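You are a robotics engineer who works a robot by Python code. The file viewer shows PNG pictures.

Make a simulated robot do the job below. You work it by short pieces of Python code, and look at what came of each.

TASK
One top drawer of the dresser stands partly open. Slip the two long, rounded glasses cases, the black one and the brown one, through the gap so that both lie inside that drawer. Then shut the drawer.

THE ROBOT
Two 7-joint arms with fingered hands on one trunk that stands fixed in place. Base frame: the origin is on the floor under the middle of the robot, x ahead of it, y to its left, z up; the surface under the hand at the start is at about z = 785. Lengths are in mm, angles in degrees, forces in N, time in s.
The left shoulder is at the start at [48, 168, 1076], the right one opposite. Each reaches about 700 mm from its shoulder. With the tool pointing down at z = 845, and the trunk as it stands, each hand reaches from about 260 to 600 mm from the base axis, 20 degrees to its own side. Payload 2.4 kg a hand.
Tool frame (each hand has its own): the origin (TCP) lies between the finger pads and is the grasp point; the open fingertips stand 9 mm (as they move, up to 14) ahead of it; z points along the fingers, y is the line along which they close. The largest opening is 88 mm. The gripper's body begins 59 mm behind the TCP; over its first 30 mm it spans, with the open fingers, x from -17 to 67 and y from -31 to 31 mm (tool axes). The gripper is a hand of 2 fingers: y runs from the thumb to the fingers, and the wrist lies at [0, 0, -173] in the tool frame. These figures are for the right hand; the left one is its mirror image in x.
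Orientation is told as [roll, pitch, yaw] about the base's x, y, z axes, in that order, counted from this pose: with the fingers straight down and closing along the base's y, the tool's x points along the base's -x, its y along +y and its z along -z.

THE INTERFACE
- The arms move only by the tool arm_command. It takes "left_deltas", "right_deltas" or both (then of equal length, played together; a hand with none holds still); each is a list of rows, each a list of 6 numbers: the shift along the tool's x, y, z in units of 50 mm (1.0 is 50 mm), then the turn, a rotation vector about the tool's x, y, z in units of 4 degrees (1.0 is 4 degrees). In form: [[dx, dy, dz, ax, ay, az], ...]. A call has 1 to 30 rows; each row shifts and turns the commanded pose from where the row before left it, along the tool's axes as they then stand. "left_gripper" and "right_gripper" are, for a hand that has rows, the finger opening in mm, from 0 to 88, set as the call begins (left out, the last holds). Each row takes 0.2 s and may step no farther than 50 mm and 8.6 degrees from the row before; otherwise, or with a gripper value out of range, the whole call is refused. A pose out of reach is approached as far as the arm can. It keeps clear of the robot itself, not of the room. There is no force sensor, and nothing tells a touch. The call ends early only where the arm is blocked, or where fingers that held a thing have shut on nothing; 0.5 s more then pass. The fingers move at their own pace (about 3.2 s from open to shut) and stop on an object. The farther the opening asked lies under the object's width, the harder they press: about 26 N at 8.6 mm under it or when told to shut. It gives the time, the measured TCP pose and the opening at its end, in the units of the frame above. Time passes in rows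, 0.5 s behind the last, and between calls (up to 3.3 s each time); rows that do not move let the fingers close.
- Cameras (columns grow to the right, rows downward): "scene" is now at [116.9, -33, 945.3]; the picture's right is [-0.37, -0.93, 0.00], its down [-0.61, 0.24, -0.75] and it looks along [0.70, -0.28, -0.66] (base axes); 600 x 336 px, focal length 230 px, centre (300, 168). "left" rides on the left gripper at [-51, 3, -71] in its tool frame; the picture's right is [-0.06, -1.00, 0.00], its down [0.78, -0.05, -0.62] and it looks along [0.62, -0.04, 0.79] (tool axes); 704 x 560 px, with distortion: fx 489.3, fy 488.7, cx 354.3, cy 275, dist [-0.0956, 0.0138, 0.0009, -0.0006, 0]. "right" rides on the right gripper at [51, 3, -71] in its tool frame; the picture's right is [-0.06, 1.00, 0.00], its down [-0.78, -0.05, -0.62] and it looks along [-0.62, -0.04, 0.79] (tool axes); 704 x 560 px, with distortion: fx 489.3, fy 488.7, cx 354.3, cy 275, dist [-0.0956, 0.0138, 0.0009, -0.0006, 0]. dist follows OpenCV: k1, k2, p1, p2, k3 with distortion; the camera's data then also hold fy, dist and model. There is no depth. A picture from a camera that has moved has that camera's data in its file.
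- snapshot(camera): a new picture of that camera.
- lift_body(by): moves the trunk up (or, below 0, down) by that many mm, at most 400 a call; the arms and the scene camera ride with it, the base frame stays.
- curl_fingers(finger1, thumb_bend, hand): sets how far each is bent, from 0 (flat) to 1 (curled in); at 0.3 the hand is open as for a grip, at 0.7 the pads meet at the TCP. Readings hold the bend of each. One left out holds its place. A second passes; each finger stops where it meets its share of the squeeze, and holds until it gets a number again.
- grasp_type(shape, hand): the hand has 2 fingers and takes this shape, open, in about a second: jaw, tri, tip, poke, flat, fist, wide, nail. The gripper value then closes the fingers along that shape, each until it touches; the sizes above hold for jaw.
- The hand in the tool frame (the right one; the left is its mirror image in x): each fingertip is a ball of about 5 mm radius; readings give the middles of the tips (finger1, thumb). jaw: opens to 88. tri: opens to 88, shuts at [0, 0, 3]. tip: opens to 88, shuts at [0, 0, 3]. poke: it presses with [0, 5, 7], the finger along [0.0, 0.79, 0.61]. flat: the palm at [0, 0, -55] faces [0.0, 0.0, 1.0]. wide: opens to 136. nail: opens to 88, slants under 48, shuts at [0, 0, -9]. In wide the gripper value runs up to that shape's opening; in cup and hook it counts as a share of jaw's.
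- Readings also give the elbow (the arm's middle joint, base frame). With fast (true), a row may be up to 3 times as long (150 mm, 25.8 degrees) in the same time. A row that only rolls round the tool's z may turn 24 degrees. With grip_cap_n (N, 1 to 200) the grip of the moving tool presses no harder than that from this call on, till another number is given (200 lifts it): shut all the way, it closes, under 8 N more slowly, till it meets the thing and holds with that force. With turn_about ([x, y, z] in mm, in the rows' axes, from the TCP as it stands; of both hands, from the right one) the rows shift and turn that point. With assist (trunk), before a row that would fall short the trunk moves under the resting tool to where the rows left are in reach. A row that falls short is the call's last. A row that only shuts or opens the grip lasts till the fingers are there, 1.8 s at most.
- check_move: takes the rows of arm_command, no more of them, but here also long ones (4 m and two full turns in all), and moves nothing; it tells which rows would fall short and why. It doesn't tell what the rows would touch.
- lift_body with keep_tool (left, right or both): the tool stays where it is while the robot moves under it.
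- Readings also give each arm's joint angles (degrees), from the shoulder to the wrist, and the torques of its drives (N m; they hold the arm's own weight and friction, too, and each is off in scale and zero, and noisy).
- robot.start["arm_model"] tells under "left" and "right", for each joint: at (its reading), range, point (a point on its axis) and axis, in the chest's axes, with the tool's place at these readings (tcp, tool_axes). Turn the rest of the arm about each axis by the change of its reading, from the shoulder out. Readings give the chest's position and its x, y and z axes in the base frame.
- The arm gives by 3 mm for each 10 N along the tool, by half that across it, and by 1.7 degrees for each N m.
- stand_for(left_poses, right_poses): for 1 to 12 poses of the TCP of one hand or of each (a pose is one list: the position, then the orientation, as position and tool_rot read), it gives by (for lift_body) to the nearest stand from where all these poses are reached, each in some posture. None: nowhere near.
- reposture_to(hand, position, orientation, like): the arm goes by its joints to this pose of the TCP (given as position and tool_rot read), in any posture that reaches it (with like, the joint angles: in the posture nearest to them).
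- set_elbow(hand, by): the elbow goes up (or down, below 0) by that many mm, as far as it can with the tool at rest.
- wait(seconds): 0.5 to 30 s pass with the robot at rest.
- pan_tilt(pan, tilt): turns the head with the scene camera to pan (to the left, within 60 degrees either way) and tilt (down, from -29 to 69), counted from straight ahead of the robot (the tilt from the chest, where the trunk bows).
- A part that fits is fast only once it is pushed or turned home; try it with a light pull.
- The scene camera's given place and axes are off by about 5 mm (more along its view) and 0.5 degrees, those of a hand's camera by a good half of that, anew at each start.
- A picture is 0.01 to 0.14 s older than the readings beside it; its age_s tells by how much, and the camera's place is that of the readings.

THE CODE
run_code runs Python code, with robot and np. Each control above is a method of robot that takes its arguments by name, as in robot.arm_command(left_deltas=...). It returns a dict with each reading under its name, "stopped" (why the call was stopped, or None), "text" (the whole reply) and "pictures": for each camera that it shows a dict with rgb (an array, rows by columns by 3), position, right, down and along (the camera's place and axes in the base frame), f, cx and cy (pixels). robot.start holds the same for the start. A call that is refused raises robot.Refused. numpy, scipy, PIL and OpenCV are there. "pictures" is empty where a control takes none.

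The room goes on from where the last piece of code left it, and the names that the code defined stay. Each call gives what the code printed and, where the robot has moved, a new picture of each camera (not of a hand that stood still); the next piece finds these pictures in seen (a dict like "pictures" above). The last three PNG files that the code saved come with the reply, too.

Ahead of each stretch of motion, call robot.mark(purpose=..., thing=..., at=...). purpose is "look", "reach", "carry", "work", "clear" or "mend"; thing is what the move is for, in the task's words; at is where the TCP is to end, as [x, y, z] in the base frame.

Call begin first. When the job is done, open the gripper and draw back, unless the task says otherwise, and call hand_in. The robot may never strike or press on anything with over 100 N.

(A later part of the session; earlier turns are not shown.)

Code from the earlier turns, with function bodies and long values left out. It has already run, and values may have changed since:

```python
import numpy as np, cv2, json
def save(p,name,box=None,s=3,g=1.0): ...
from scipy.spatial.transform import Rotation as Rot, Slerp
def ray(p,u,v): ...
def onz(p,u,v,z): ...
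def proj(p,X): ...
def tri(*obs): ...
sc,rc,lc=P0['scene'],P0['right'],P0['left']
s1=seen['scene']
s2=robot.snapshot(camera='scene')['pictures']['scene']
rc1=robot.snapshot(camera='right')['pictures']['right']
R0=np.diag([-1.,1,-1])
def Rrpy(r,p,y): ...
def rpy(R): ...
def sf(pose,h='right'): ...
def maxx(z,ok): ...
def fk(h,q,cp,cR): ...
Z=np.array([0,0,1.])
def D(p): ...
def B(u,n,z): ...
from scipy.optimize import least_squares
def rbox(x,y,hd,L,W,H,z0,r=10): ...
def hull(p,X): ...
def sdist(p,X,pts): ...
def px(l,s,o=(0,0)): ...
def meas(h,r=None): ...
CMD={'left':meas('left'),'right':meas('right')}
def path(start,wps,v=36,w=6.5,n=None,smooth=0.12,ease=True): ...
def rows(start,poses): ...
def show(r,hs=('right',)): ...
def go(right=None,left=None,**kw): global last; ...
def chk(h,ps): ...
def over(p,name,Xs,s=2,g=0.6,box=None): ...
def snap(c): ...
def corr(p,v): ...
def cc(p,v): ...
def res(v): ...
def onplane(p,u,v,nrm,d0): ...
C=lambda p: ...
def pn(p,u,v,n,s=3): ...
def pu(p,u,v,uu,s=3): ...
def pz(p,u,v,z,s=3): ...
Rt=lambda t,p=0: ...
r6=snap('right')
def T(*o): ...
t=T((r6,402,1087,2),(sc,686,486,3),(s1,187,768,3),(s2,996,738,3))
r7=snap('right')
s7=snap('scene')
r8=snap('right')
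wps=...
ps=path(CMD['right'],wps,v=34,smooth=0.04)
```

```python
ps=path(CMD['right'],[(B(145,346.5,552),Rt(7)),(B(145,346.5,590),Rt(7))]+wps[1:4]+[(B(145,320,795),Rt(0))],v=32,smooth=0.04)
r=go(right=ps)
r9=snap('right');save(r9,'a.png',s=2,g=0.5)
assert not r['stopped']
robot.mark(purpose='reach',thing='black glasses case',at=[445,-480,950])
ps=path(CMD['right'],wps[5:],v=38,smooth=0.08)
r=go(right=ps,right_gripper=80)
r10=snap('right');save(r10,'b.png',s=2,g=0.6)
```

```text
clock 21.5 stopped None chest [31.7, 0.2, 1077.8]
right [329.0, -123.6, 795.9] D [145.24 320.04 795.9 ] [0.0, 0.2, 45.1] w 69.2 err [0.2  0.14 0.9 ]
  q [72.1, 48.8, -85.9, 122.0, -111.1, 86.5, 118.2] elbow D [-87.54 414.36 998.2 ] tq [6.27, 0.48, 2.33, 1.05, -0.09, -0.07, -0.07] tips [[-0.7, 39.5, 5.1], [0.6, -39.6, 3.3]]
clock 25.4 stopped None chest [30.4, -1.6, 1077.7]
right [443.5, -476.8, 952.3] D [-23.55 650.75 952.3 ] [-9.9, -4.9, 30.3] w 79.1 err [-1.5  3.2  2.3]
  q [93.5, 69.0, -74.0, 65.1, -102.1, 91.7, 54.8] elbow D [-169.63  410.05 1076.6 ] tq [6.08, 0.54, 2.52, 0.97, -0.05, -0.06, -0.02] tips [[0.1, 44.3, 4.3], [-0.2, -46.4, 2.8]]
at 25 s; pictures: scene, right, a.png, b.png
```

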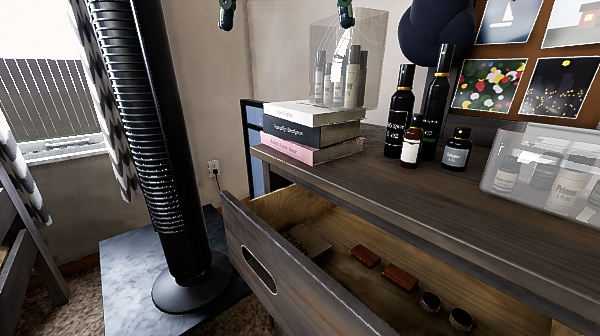

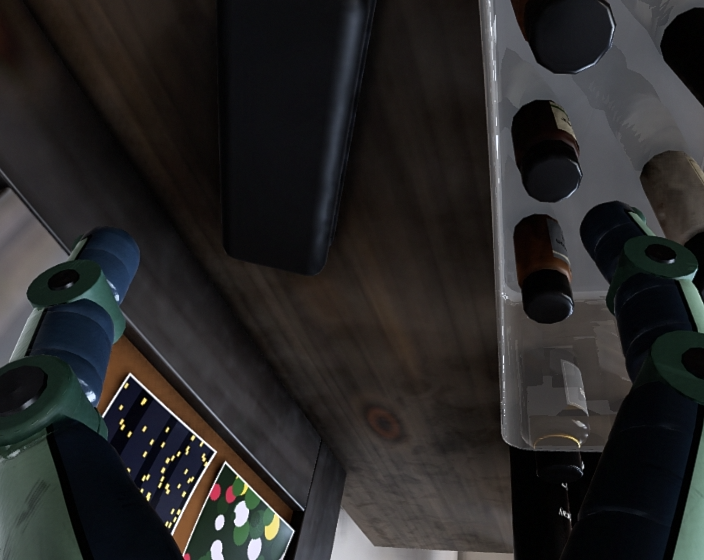

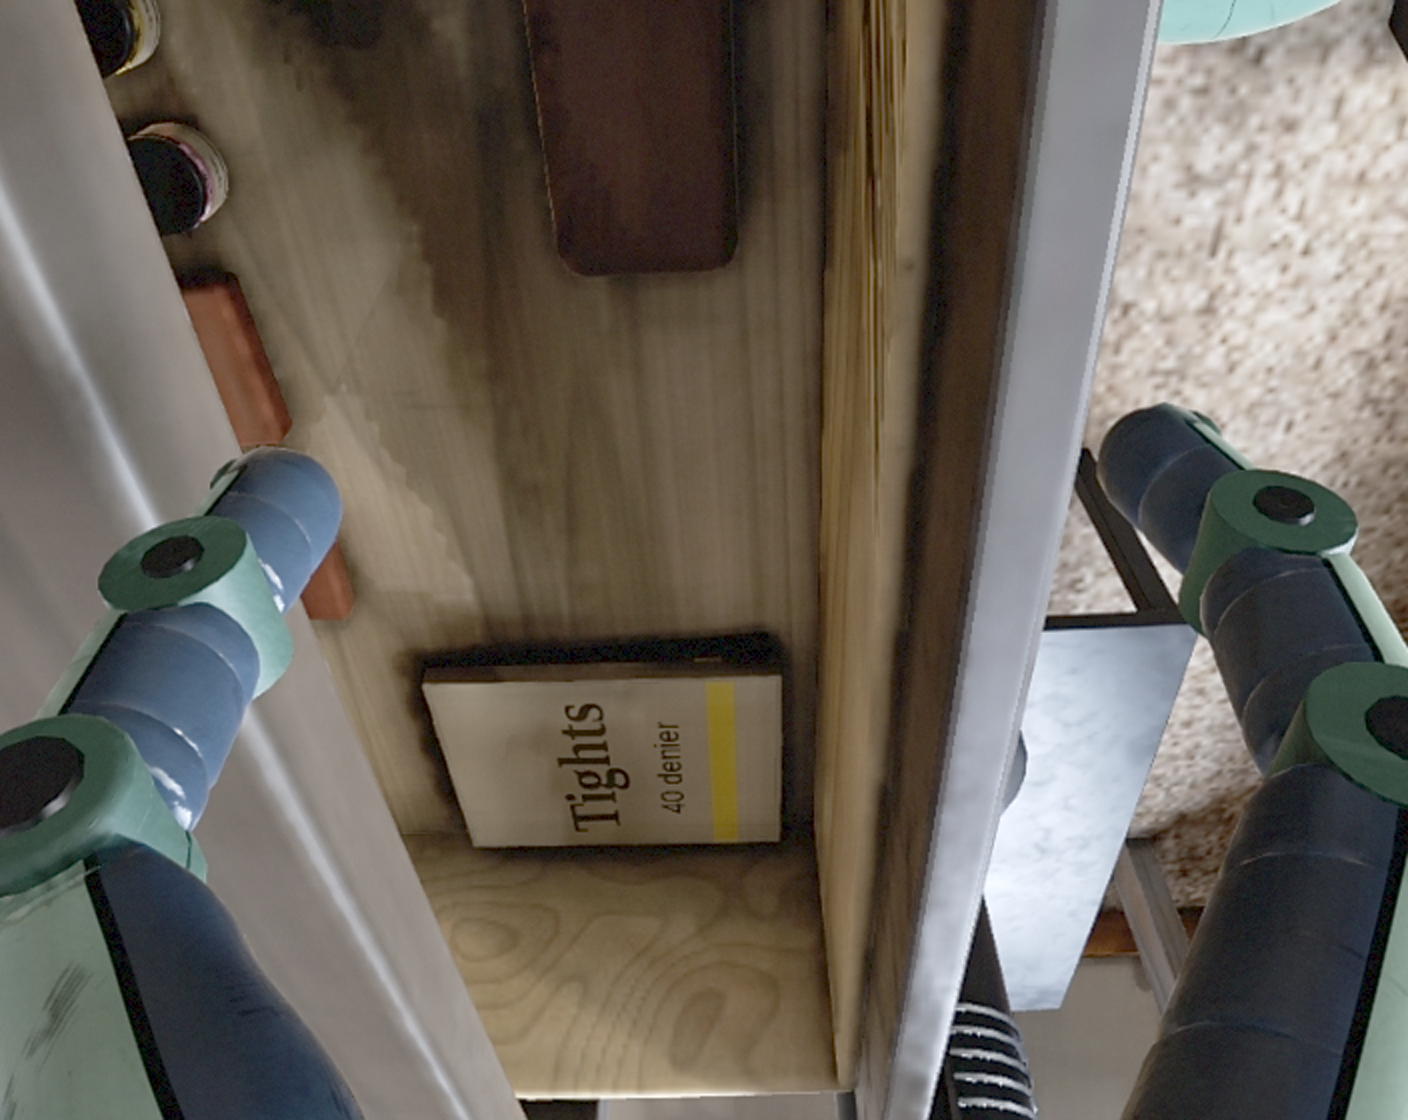

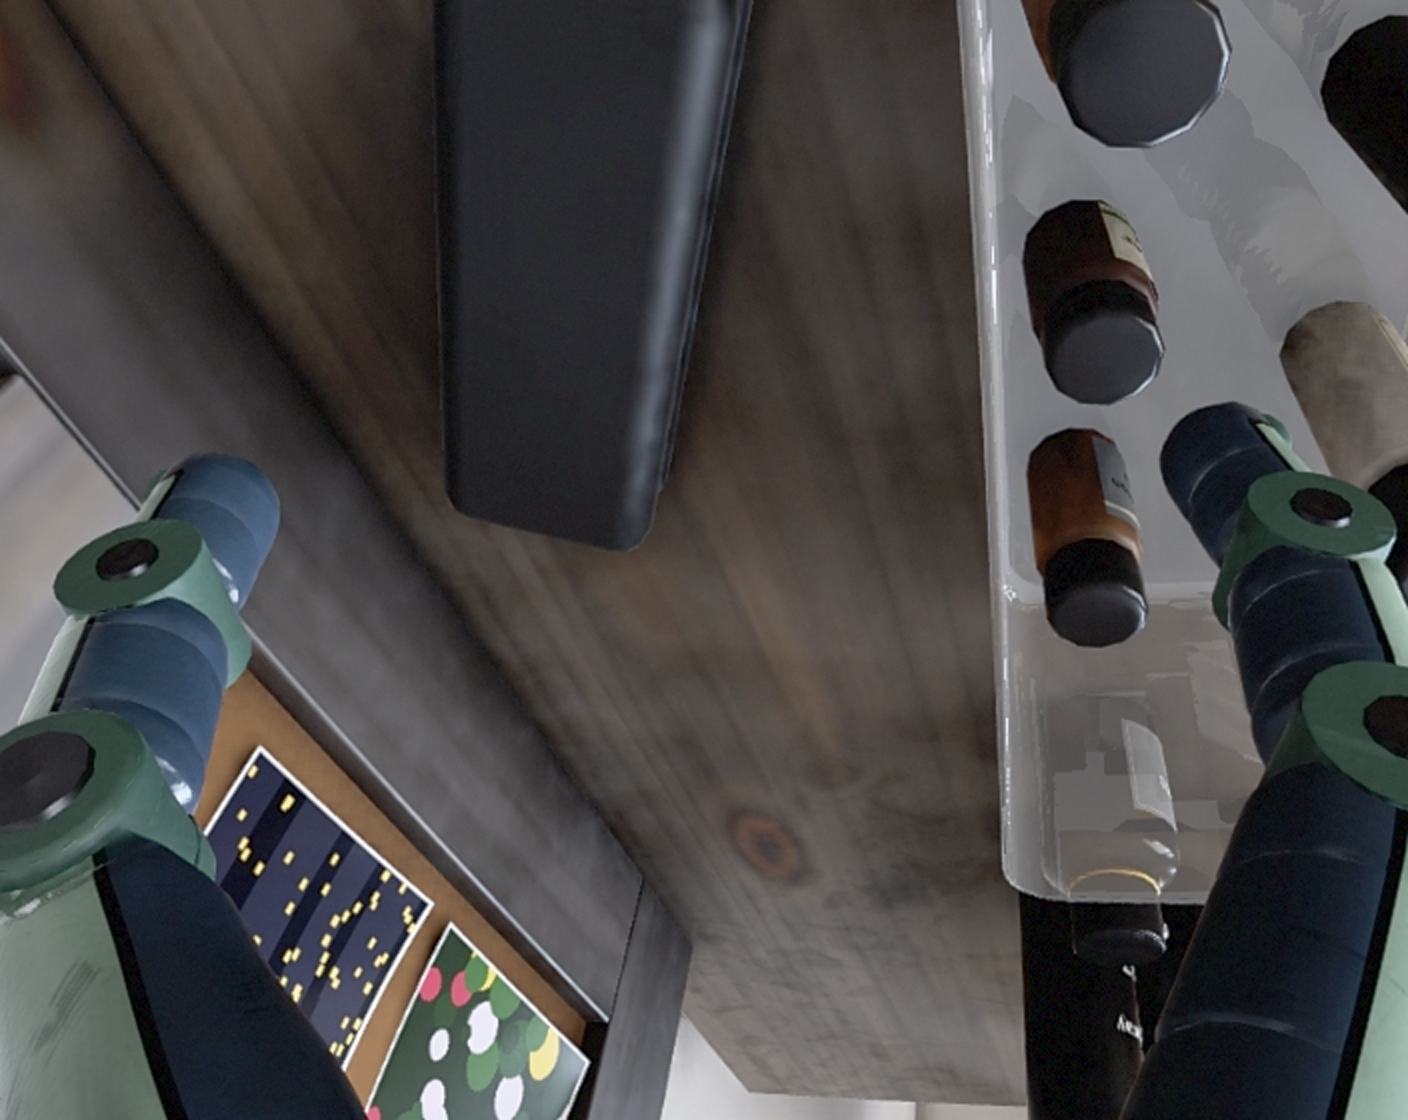

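```python
obsK=[(C(r10),px([(432,20),(438,250),(446,480),(458,511),(540,534),(620,551),(648,535),(668,480),(710,235),(750,20)],2),0.7),
(C(rc1),px([(755,882),(700,901),(650,914),(15,505),(95,585)],5,(0,230)),1)]
def resK(v):
    out=[]
    for p,pts,w in obsK: out+=list(w*sdist(p,rbox(*v[:6],786),pts))
    return np.r_[out,(v[3]-158)/3,(v[5]-43)/10]
f=least_squares(resK,[525,-480,29,158,60,43]);BK=f.x;print(BK,f.fun)
over(C(r10),'a.png',[rbox(*BK,786)],s=4,g=0.45,box=(150,0,450,300))
over(C(rc1),'b.png',[rbox(*BK,786)],s=4,g=0.8,box=(0,230,300,520))
a=np.radians(BK[2]);LA=np.array([np.cos(a),np.sin(a),0]);WA=np.array([LA[1],-LA[0],0]);c0=np.r_[BK[:2],0]
def K(p,u,v,z,s=2): X=onz(C(p),(u+.5)/s-.5,(v+.5)/s-.5,z)-c0;return np.array([X@LA,X@WA])
print('rim',K(r10,958,5,895),K(r10,1003,870,895),'mirror foot',K(r10,50,10,786),K(r10,640,880,786),'pic top',K(r10,700,0,826),'highlight bend',K(r10,712,20,826))
print('brown end',pz(r9,650,275,563,2),pz(r9,738,200,557,2),pz(r9,550,200,557,2),'tights',pz(r9,425,685,546,2),pz(r9,780,675,546,2),pz(r9,770,635,524,2),'front',pz(r9,1042,5,715,2),pz(r9,890,1080,715,2),pz(r9,1165,5,715,2),'board',pz(r9,826,10,524,2),pz(r9,815,820,524,2))
```

```text
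[ 517.21 -505.87   17.02  157.95   59.91   45.21] [-0.28  0.06 -0.3   0.17  0.09 -0.13 -0.1  -0.05 -0.61  0.34  0.98 -0.74 -0.49 -0.06  0.85 -0.02  0.22]
rim [-92.27 -61.7 ] [  82.76 -132.57] mirror foot [-26.66 149.1 ] [352.21 -48.23] pic top [-67.78 -23.06] highlight bend [-64.77 -25.79]
brown end [219.33 343.84 563.  ] [198.19 314.18 557.  ] [194.58 373.85 557.  ] tights [421.14 470.61 546.  ] [423.05 303.23 546.  ] [418.02 306.77 524.  ] front [119.78 271.45 715.  ] [462.87 272.34 715.  ] [120.05 253.58 715.  ] board [148.7  283.39 524.  ] [565.12 283.37 524.  ]
at 25 s; pictures: a.png, b.png
```

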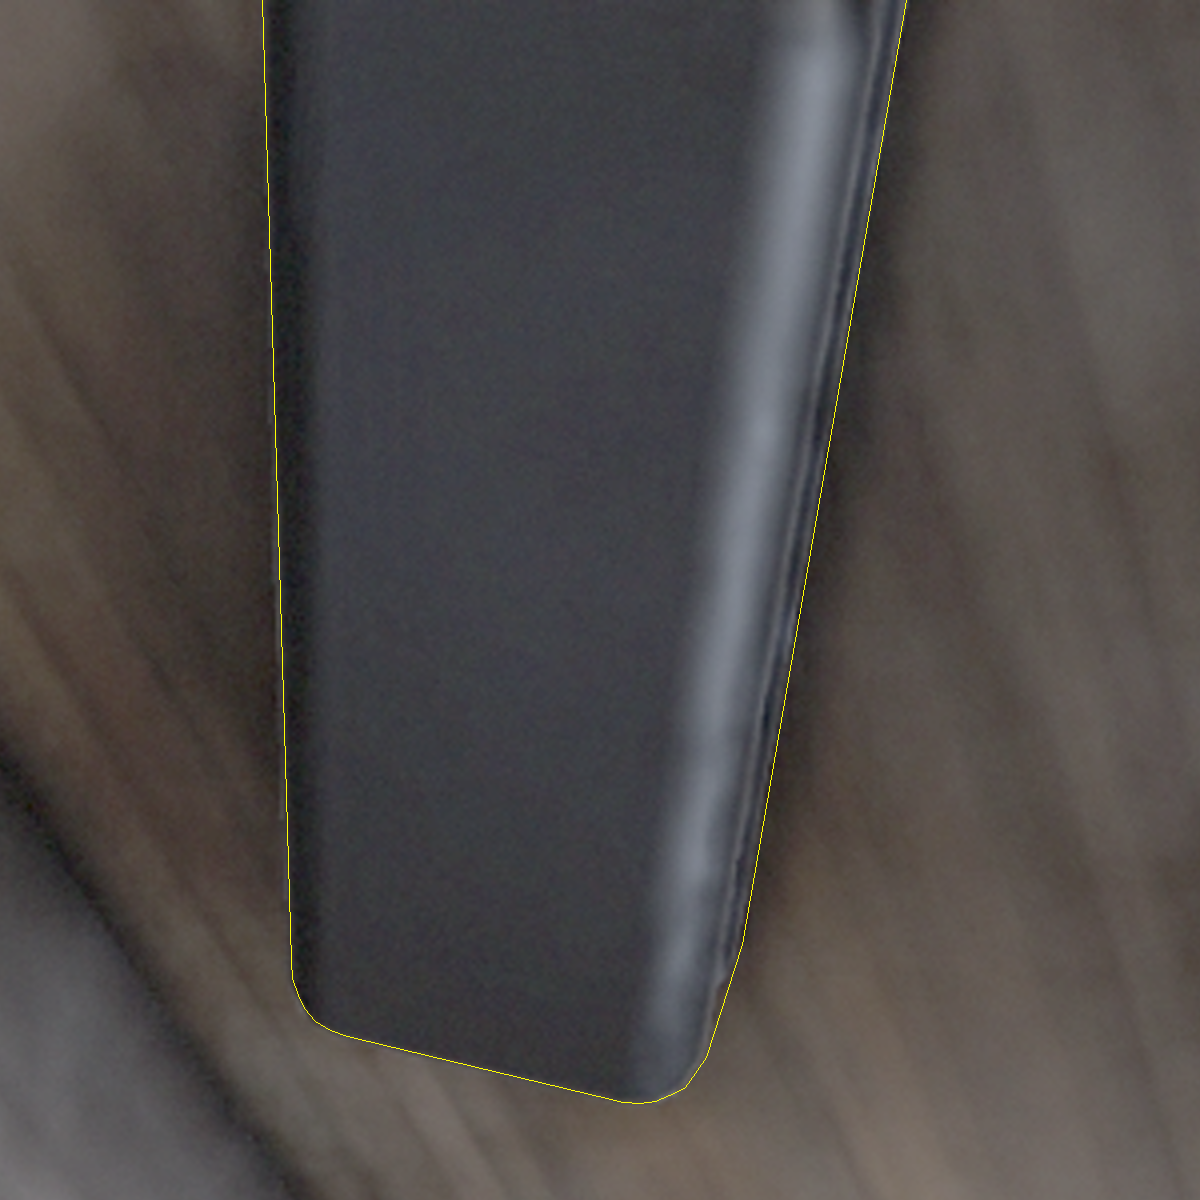

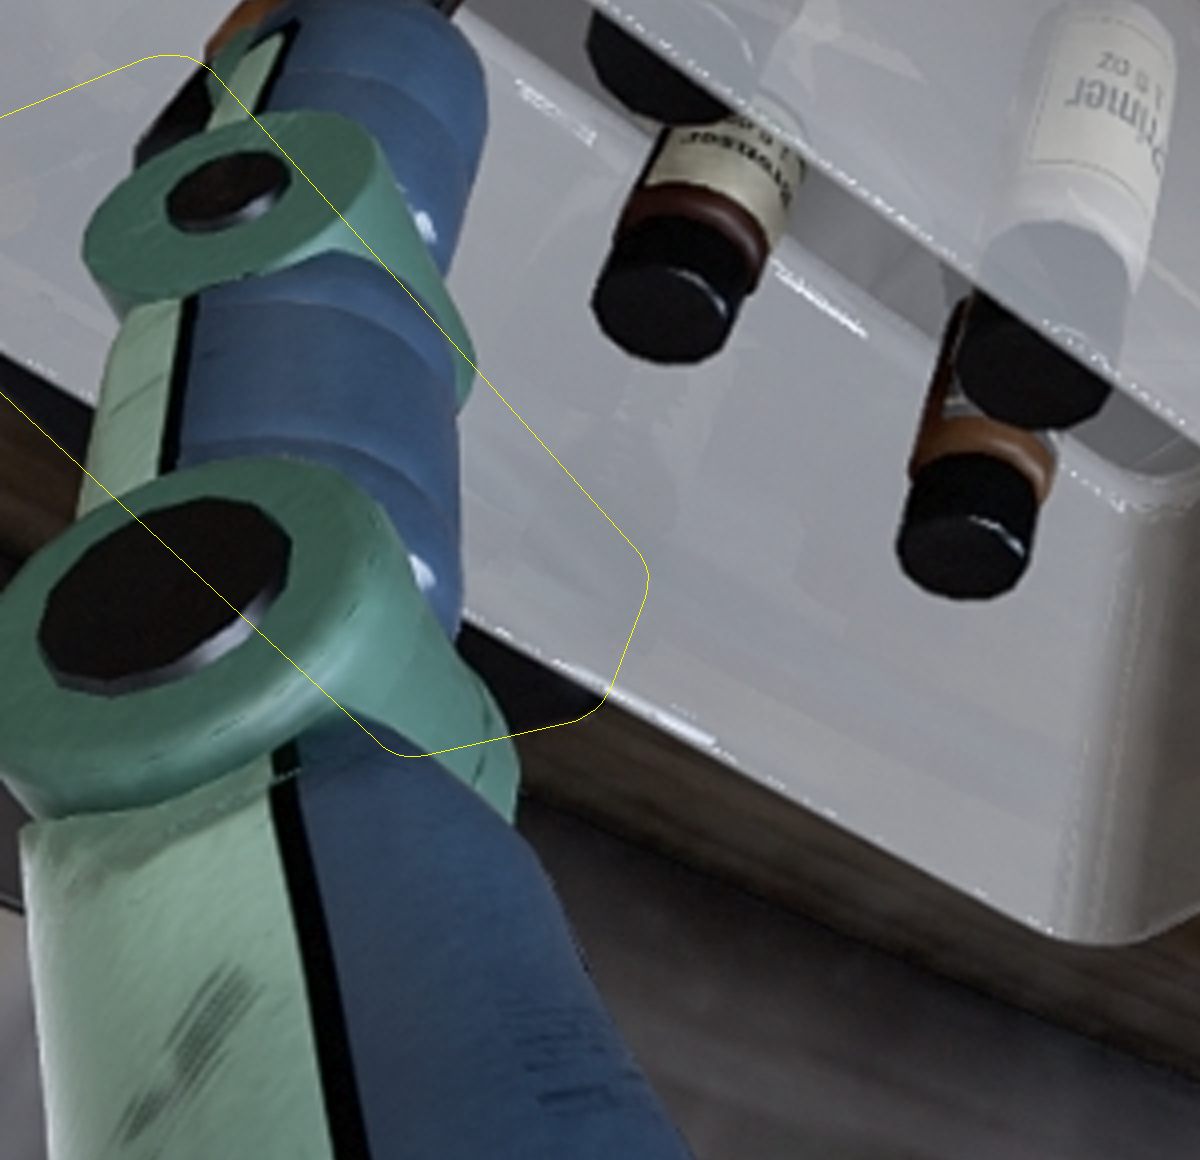

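```python
def Rg(yaw,roll,pitch): return Rot.from_euler('ZXY',[yaw,-roll,-pitch],degrees=True).as_matrix()@R0
c0=np.array([519,-505.3,0])
def KB(l,w,z): return c0+l*LA+w*WA+z*Z
Rk=Rg(17,10,20)
ps=path(CMD['right'],[(KB(-22,-8,958),Rk)],v=30,w=5.5)
c=chk('right',ps)
assert 'every row is in reach' in c['text']
robot.mark(purpose='reach',thing='black glasses case',at=[float(x) for x in KB(-2,0,805).round()])
r=go(right=ps,right_gripper=84)
r11=snap('right');over(C(r11),'a.png',[rbox(*BK,786)],g=0.5)
```

```text
every row is in reach
right fingertips at the last pose, as now bent (base frame): [[483.0, -461.0, 949.0], [509.0, -546.0, 966.0]]
clock 27.0 stopped None chest [30.6, -1.6, 1077.7]
right [494.1, -503.3, 961.2] D [ -6.51 705.27 961.2 ] [-10.9, -19.4, 21.1] w 83.4 err [-1.52  0.79  3.2 ]
  q [93.8, 61.7, -69.8, 46.1, -100.3, 79.7, 53.7] elbow D [-136.68  418.96 1077.3 ] tq [7.08, 0.56, 1.78, 1.34, -0.11, -0.23, -0.01] tips [[0.0, 46.9, 3.2], [0.0, -47.9, 2.8]]
at 27 s; pictures: scene, right, a.png
```

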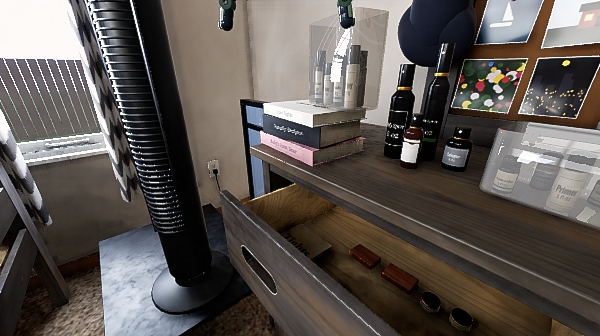

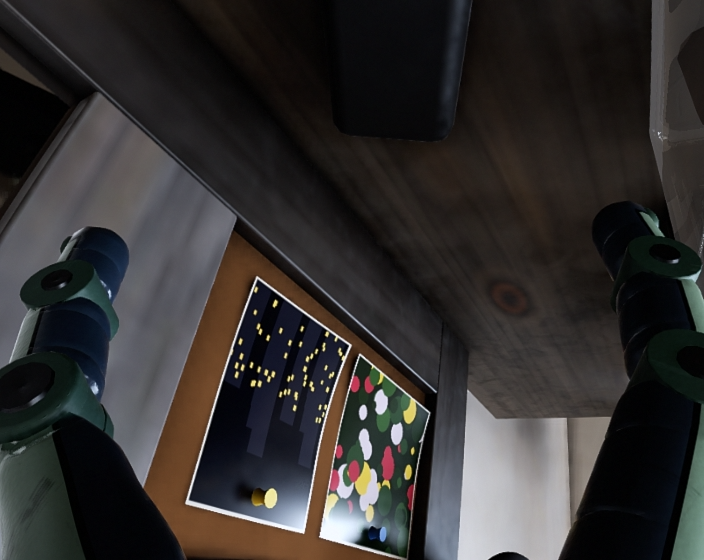

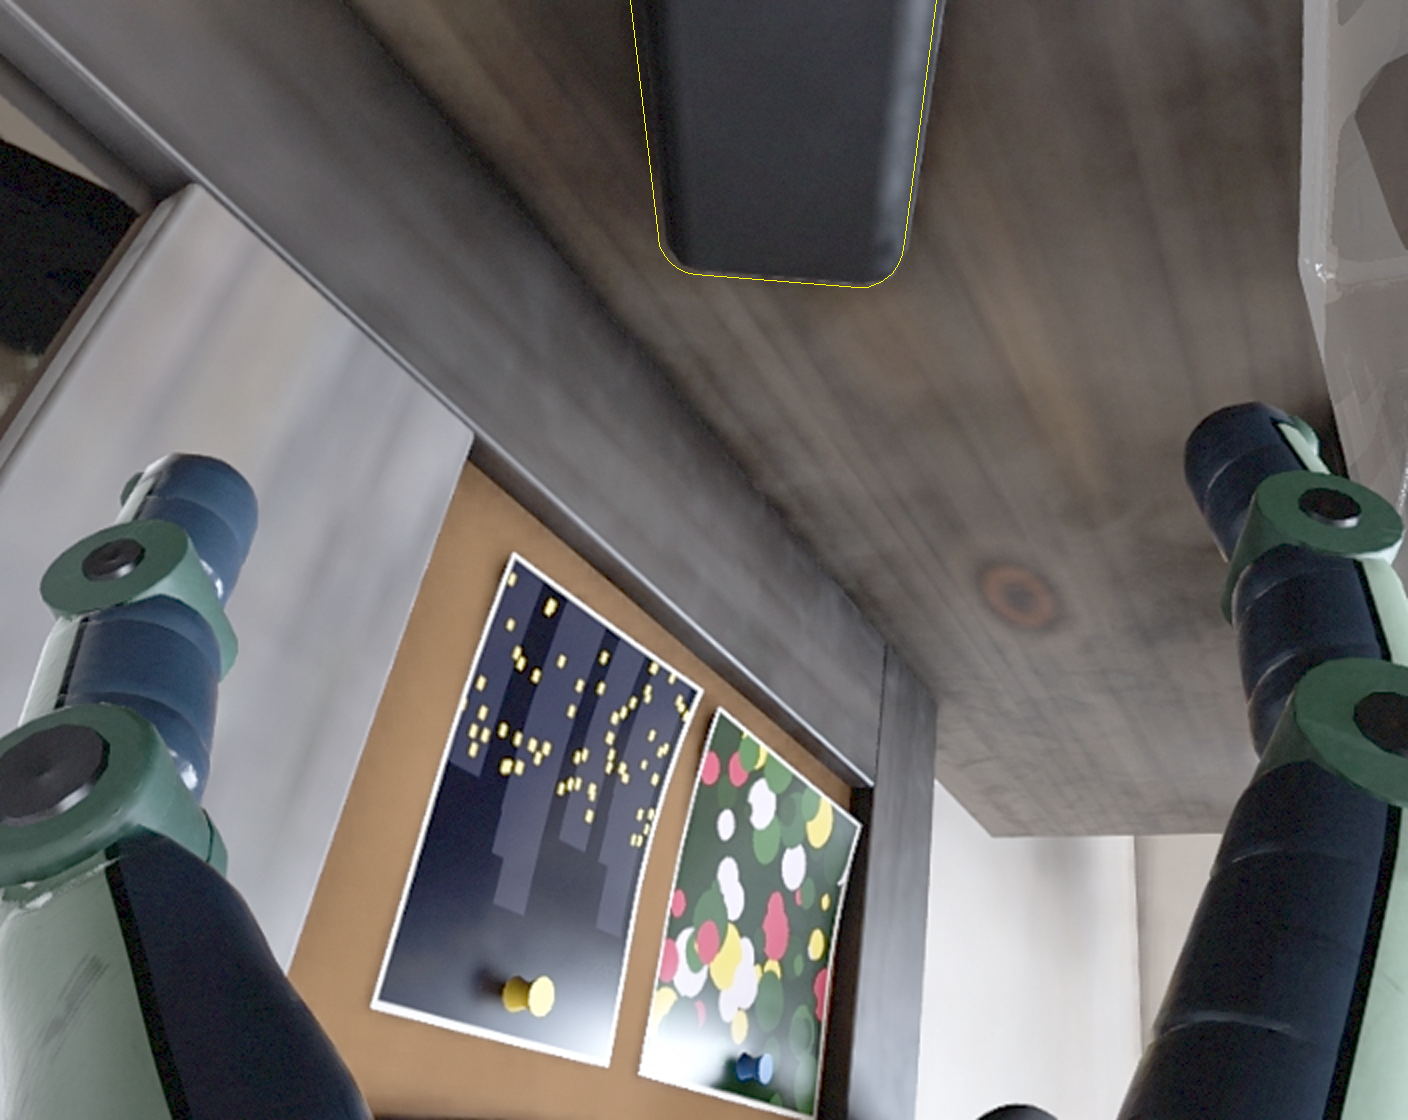

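```python
r=robot.lift_body(by=-100);last=r
show(r,('right','left'))
print(r['chest axes'],r['trunk travel left (down, up)'])
r12=snap('right');over(C(r12),'a.png',[rbox(*BK,786)],g=0.5)
s12=snap('scene');save(s12,'b.png',s=3,g=0.6)
```

```text
clock 28.9 stopped None chest [48.9, -1.2, 979.0]
right [494.5, -503.5, 861.5] D [ -6.36 705.69 861.5 ] [-10.7, -19.8, 20.9] w 83.4 err [ -1.12   0.59 -96.5 ]
  q [88.2, 65.6, -55.3, 54.9, -105.8, 83.5, 56.4] elbow D [-148.7   426.17  964.6 ] tq [6.49, 1.08, 2.2, 0.99, -0.13, -0.23, -0.1] tips [[0.0, 46.9, 3.2], [0.0, -47.9, 2.8]]
left [355.6, 37.0, 911.5] D [277.61 225.28 911.5 ] [0.1, 0.0, 0.0] w 88.0 err [ -0.6  -0.3 -99.3]
  q [97.5, 25.2, -62.2, 112.8, -81.7, 115.5, -1.2] elbow D [411.39  38.61 975.5 ] tq [7.85, -0.15, 3.71, -0.61, -0.06, -0.02, -0.03] tips [[-0.1, 48.4, 3.4], [-0.1, -50.2, 3.5]]
[[0.9832, 0.0003, -0.1827], [0.0, 1.0, 0.0014], [0.1827, -0.0013, 0.9832]] [-207.0, 643.0]
at 29 s; pictures: scene, right, left, a.png, b.png
```

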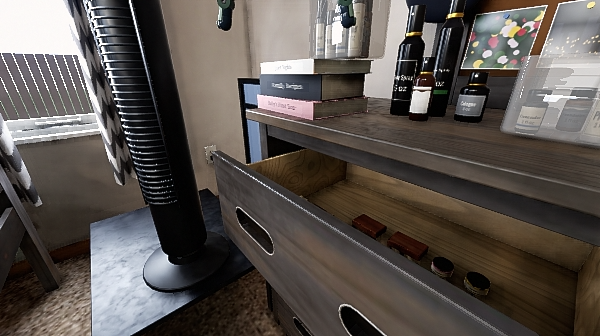

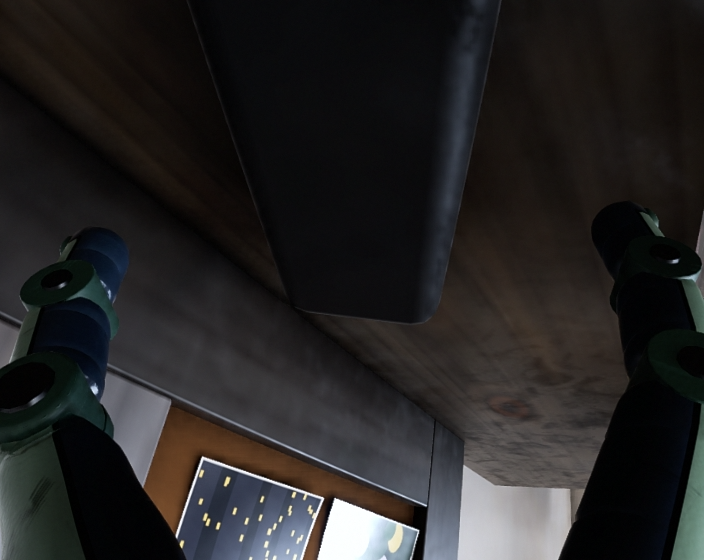

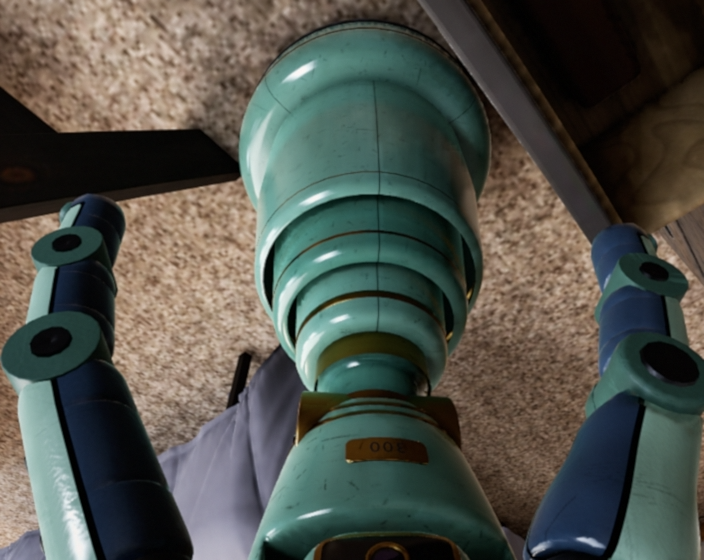

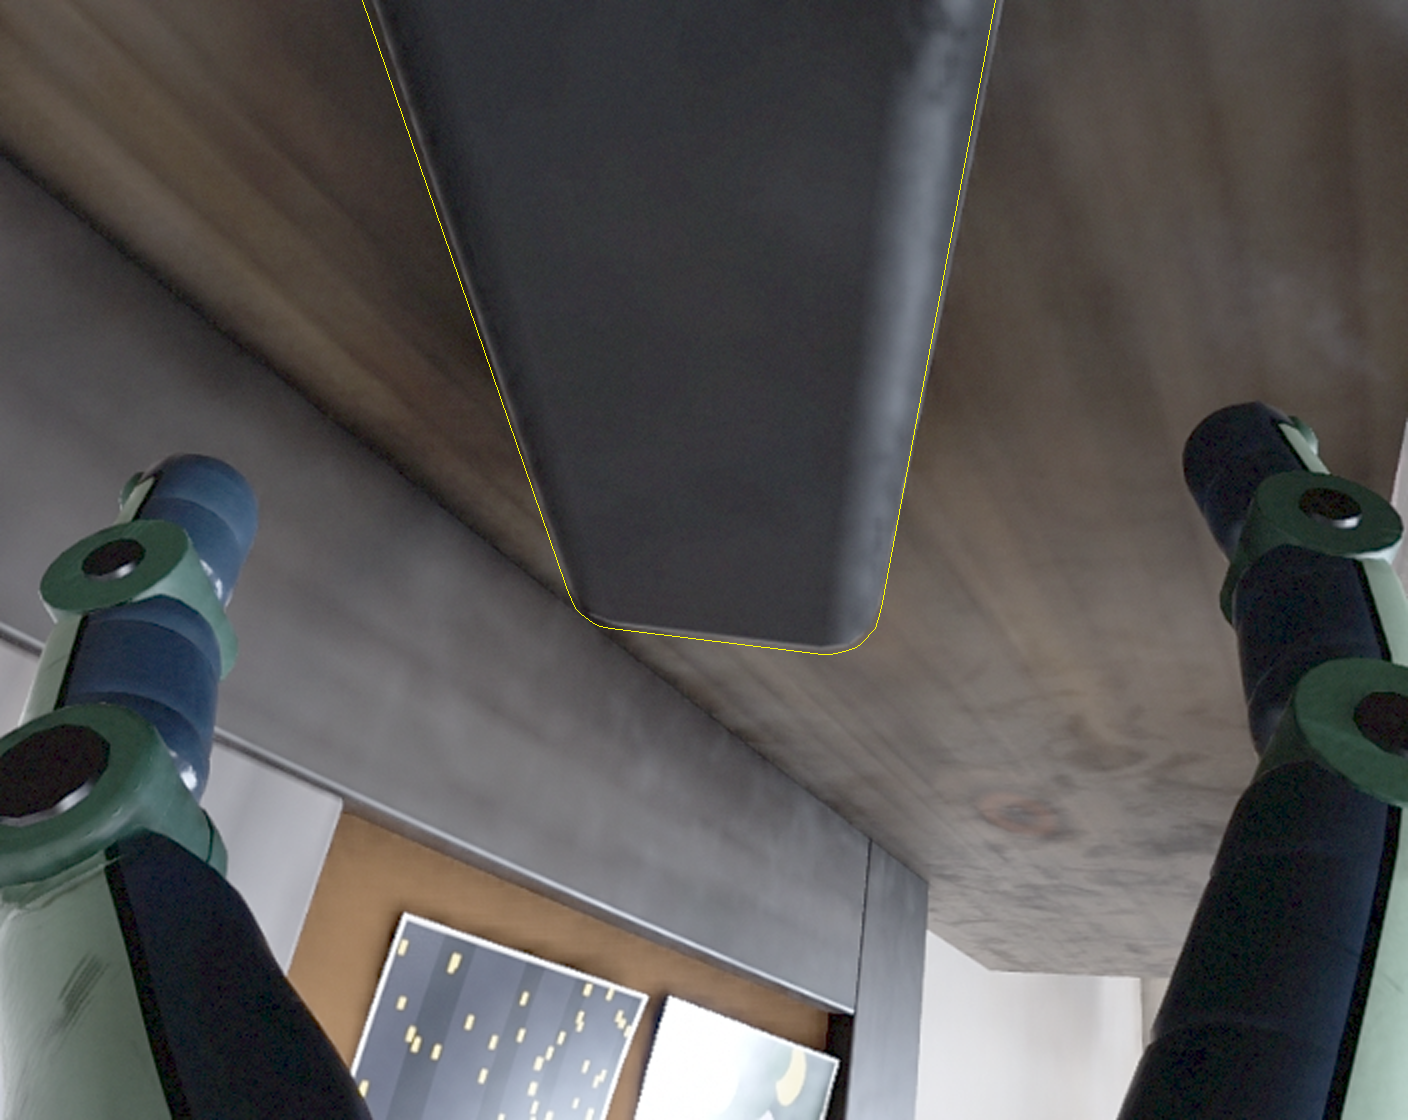

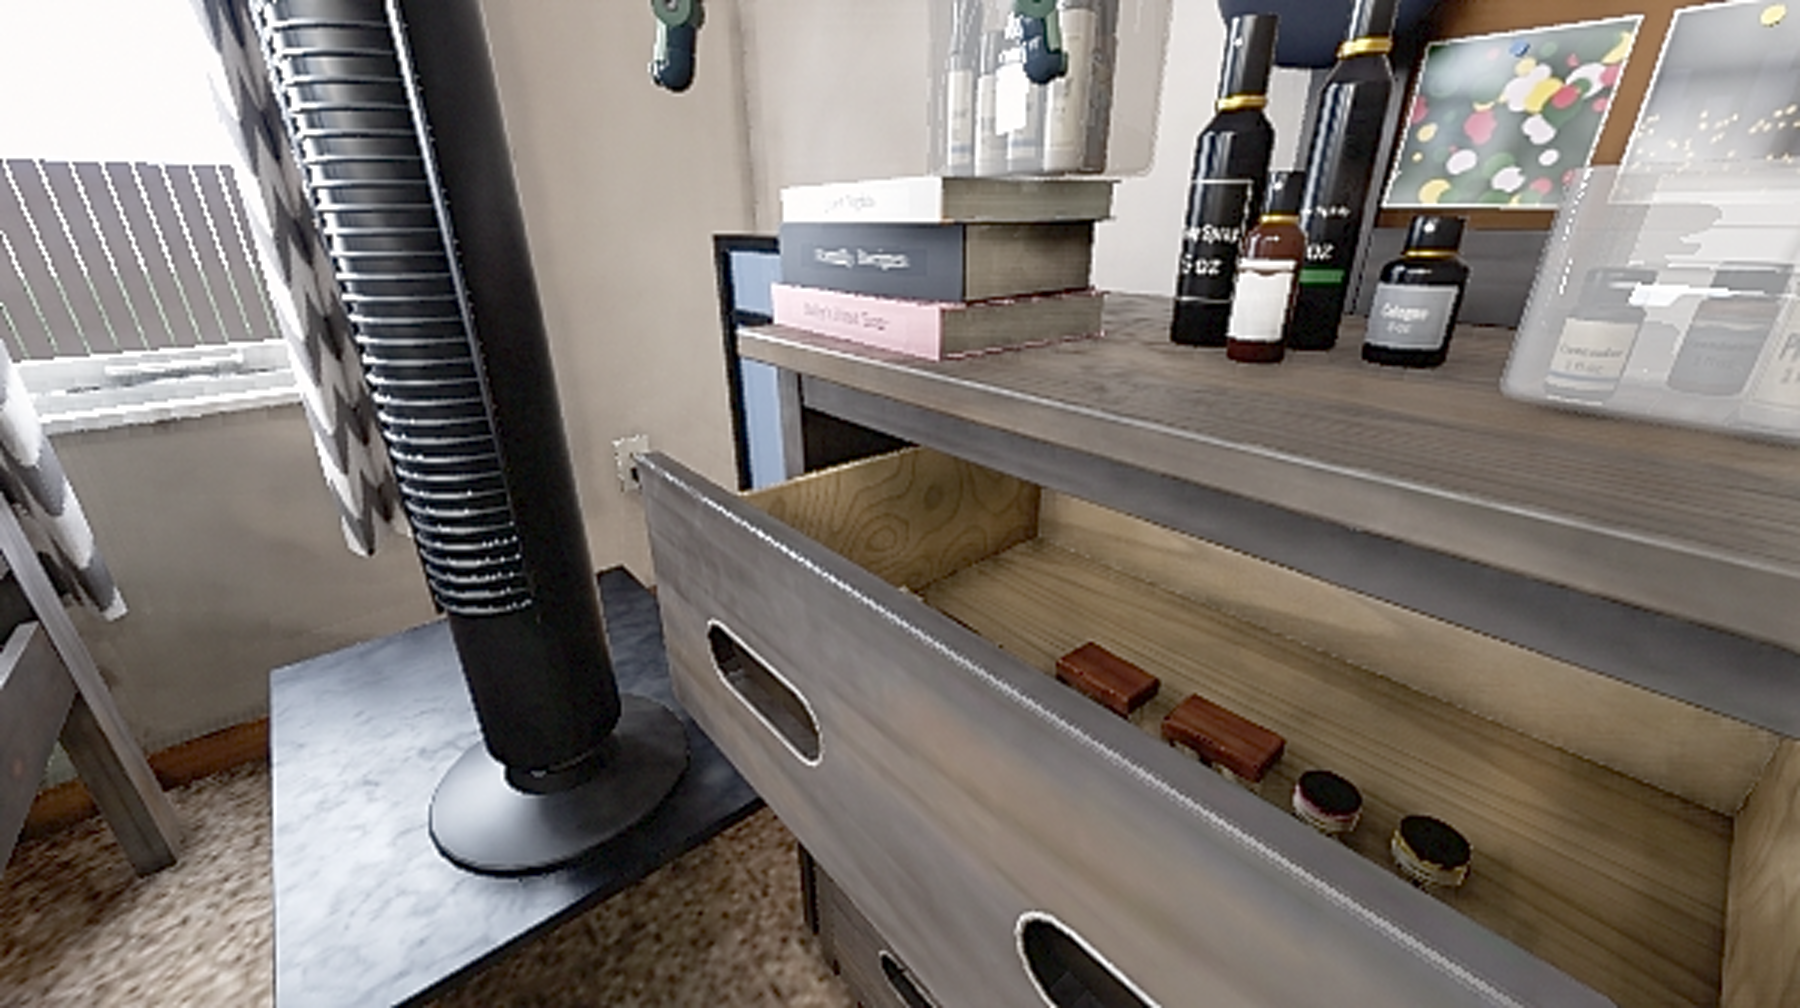

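```python
obsK+= [(C(r11),px([(640,10),(668,240),(700,269),(860,281),(903,255),(944,10)],2),0.7),(C(r12),px([(376,10),(470,290),(578,595),(610,622),(830,647),(878,612),(940,310),(1002,10)],2),0.5)]
def resK(v):
    out=[]
    for p,pts,w in obsK: out+=list(w*sdist(p,rbox(*v[:6],786),pts))
    return np.r_[out,(v[3]-155)/1,(v[5]-43)/10]
f=least_squares(resK,BK);BK=f.x;print(BK,np.abs(f.fun).max())
def getcmd(h):
    c=robot.check_move(**{h+'_deltas':[[0]*6]});t=np.array([v for k,v in c.items() if 'fingertips' in k][0]).mean(0)
    return t-CMD[h][1]@np.mean(last[h+'_fingertips'],0)
print(getcmd('right'),CMD['right'][0],getcmd('left'),CMD['left'][0])
for h in CMD: CMD[h]=(getcmd(h),CMD[h][1])
c0=np.r_[BK[:2],0]
ps=path(CMD['right'],[(KB(-8,-1,835),Rk),(KB(1,0,803),Rk)],v=22)
c=chk('right',ps)
assert 'every row is in reach' in c['text'] and abs(BK[2]-17)<1.5
r=go(right=ps)
r13=snap('right');over(C(r13),'a.png',[rbox(*BK,786)[rbox(*BK,786)@LA>c0@LA]],g=0.5)
```

```text
[ 517.54 -505.     17.12  154.89   59.68   45.19] 2.3181733458889537
[ 495.23 -502.86  859.69] [ 495.62 -504.09  958.  ] [354.91  38.39 912.45] [ 356.2   37.3 1010.8]
every row is in reach
right fingertips at the last pose, as now bent (base frame): [[506.0, -461.0, 792.0], [533.0, -550.0, 810.0]]
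clock 30.3 stopped None chest [49.0, -1.2, 979.0]
right [519.1, -504.6, 803.1] D [ 10.25 723.87 803.1 ] [-10.8, -19.6, 21.0] w 83.4 err [0.6  0.11 0.1 ]
  q [84.0, 58.5, -56.1, 42.9, -106.2, 74.8, 51.2] elbow D [-115.05  429.57  945.6 ] tq [7.58, 2.35, 1.7, 1.54, -0.07, -0.12, -0.04] tips [[0.0, 46.9, 3.2], [0.0, -47.9, 2.8]]
at 30 s; pictures: scene, right, a.png
```

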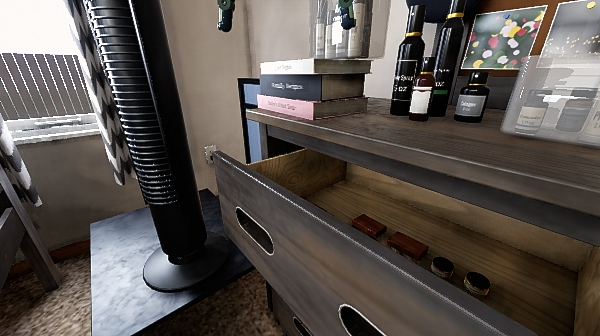

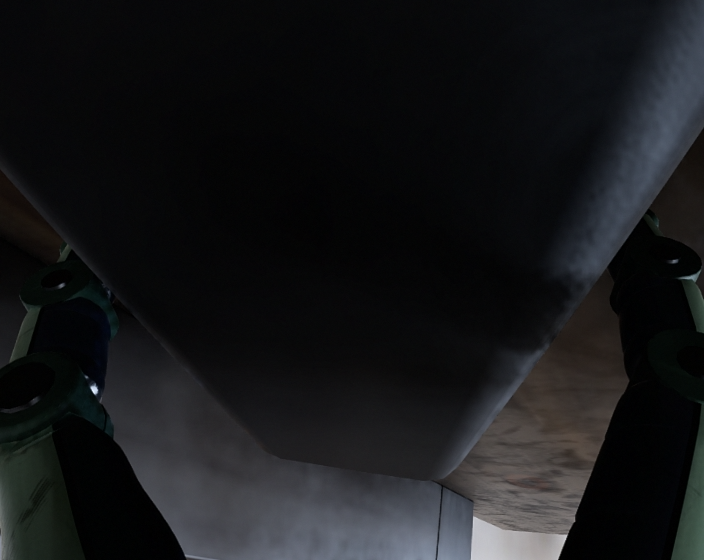

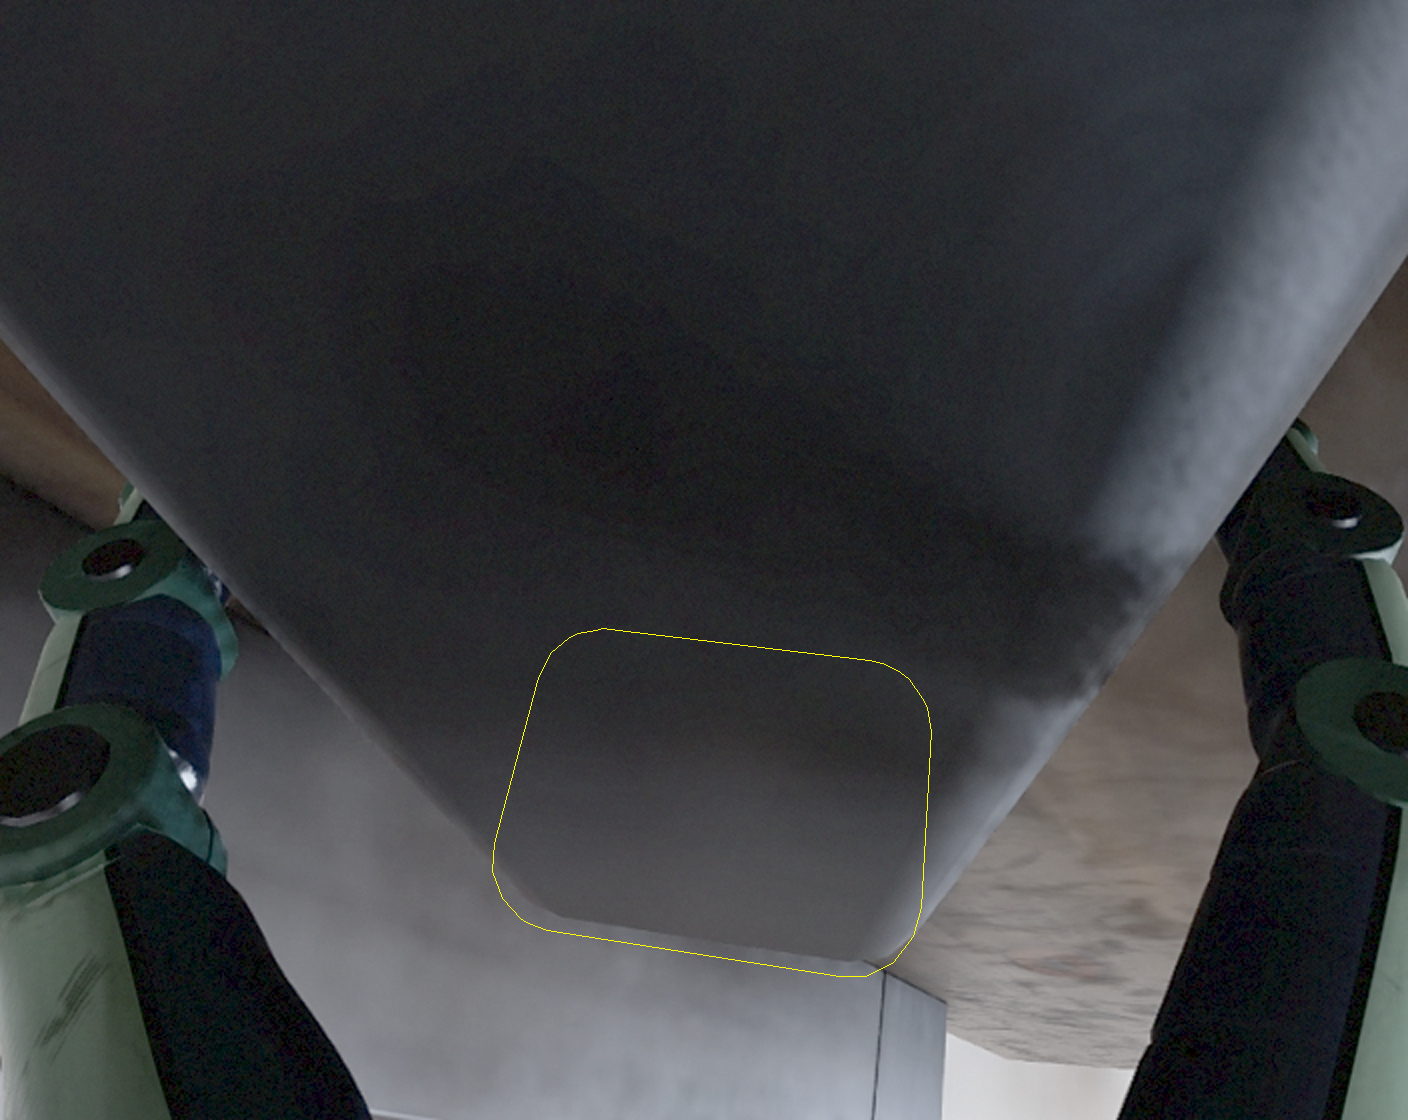

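```python
g=(KB(-0.5,0,804.5),Rk)
r=go(right=[g]*7,right_gripper=45)
r14=snap('right');save(r14,'a.png',s=2,g=0.5)
```

```text
clock 31.8 stopped None chest [48.9, -0.9, 979.0]
right [516.4, -505.0, 806.7] D [  8.06 722.24 806.7 ] [-10.6, -19.9, 20.9] w 53.2 err [-0.67  0.15  2.2 ]
  q [84.2, 59.0, -55.9, 43.3, -106.0, 75.3, 51.2] elbow D [-118.51  429.64  943.6 ] tq [6.35, 1.6, 1.14, 0.57, -0.2, 0.09, -0.09] tips [[0.3, 33.5, 3.0], [0.4, -30.8, 3.7]]
at 32 s; pictures: scene, right, a.png
```

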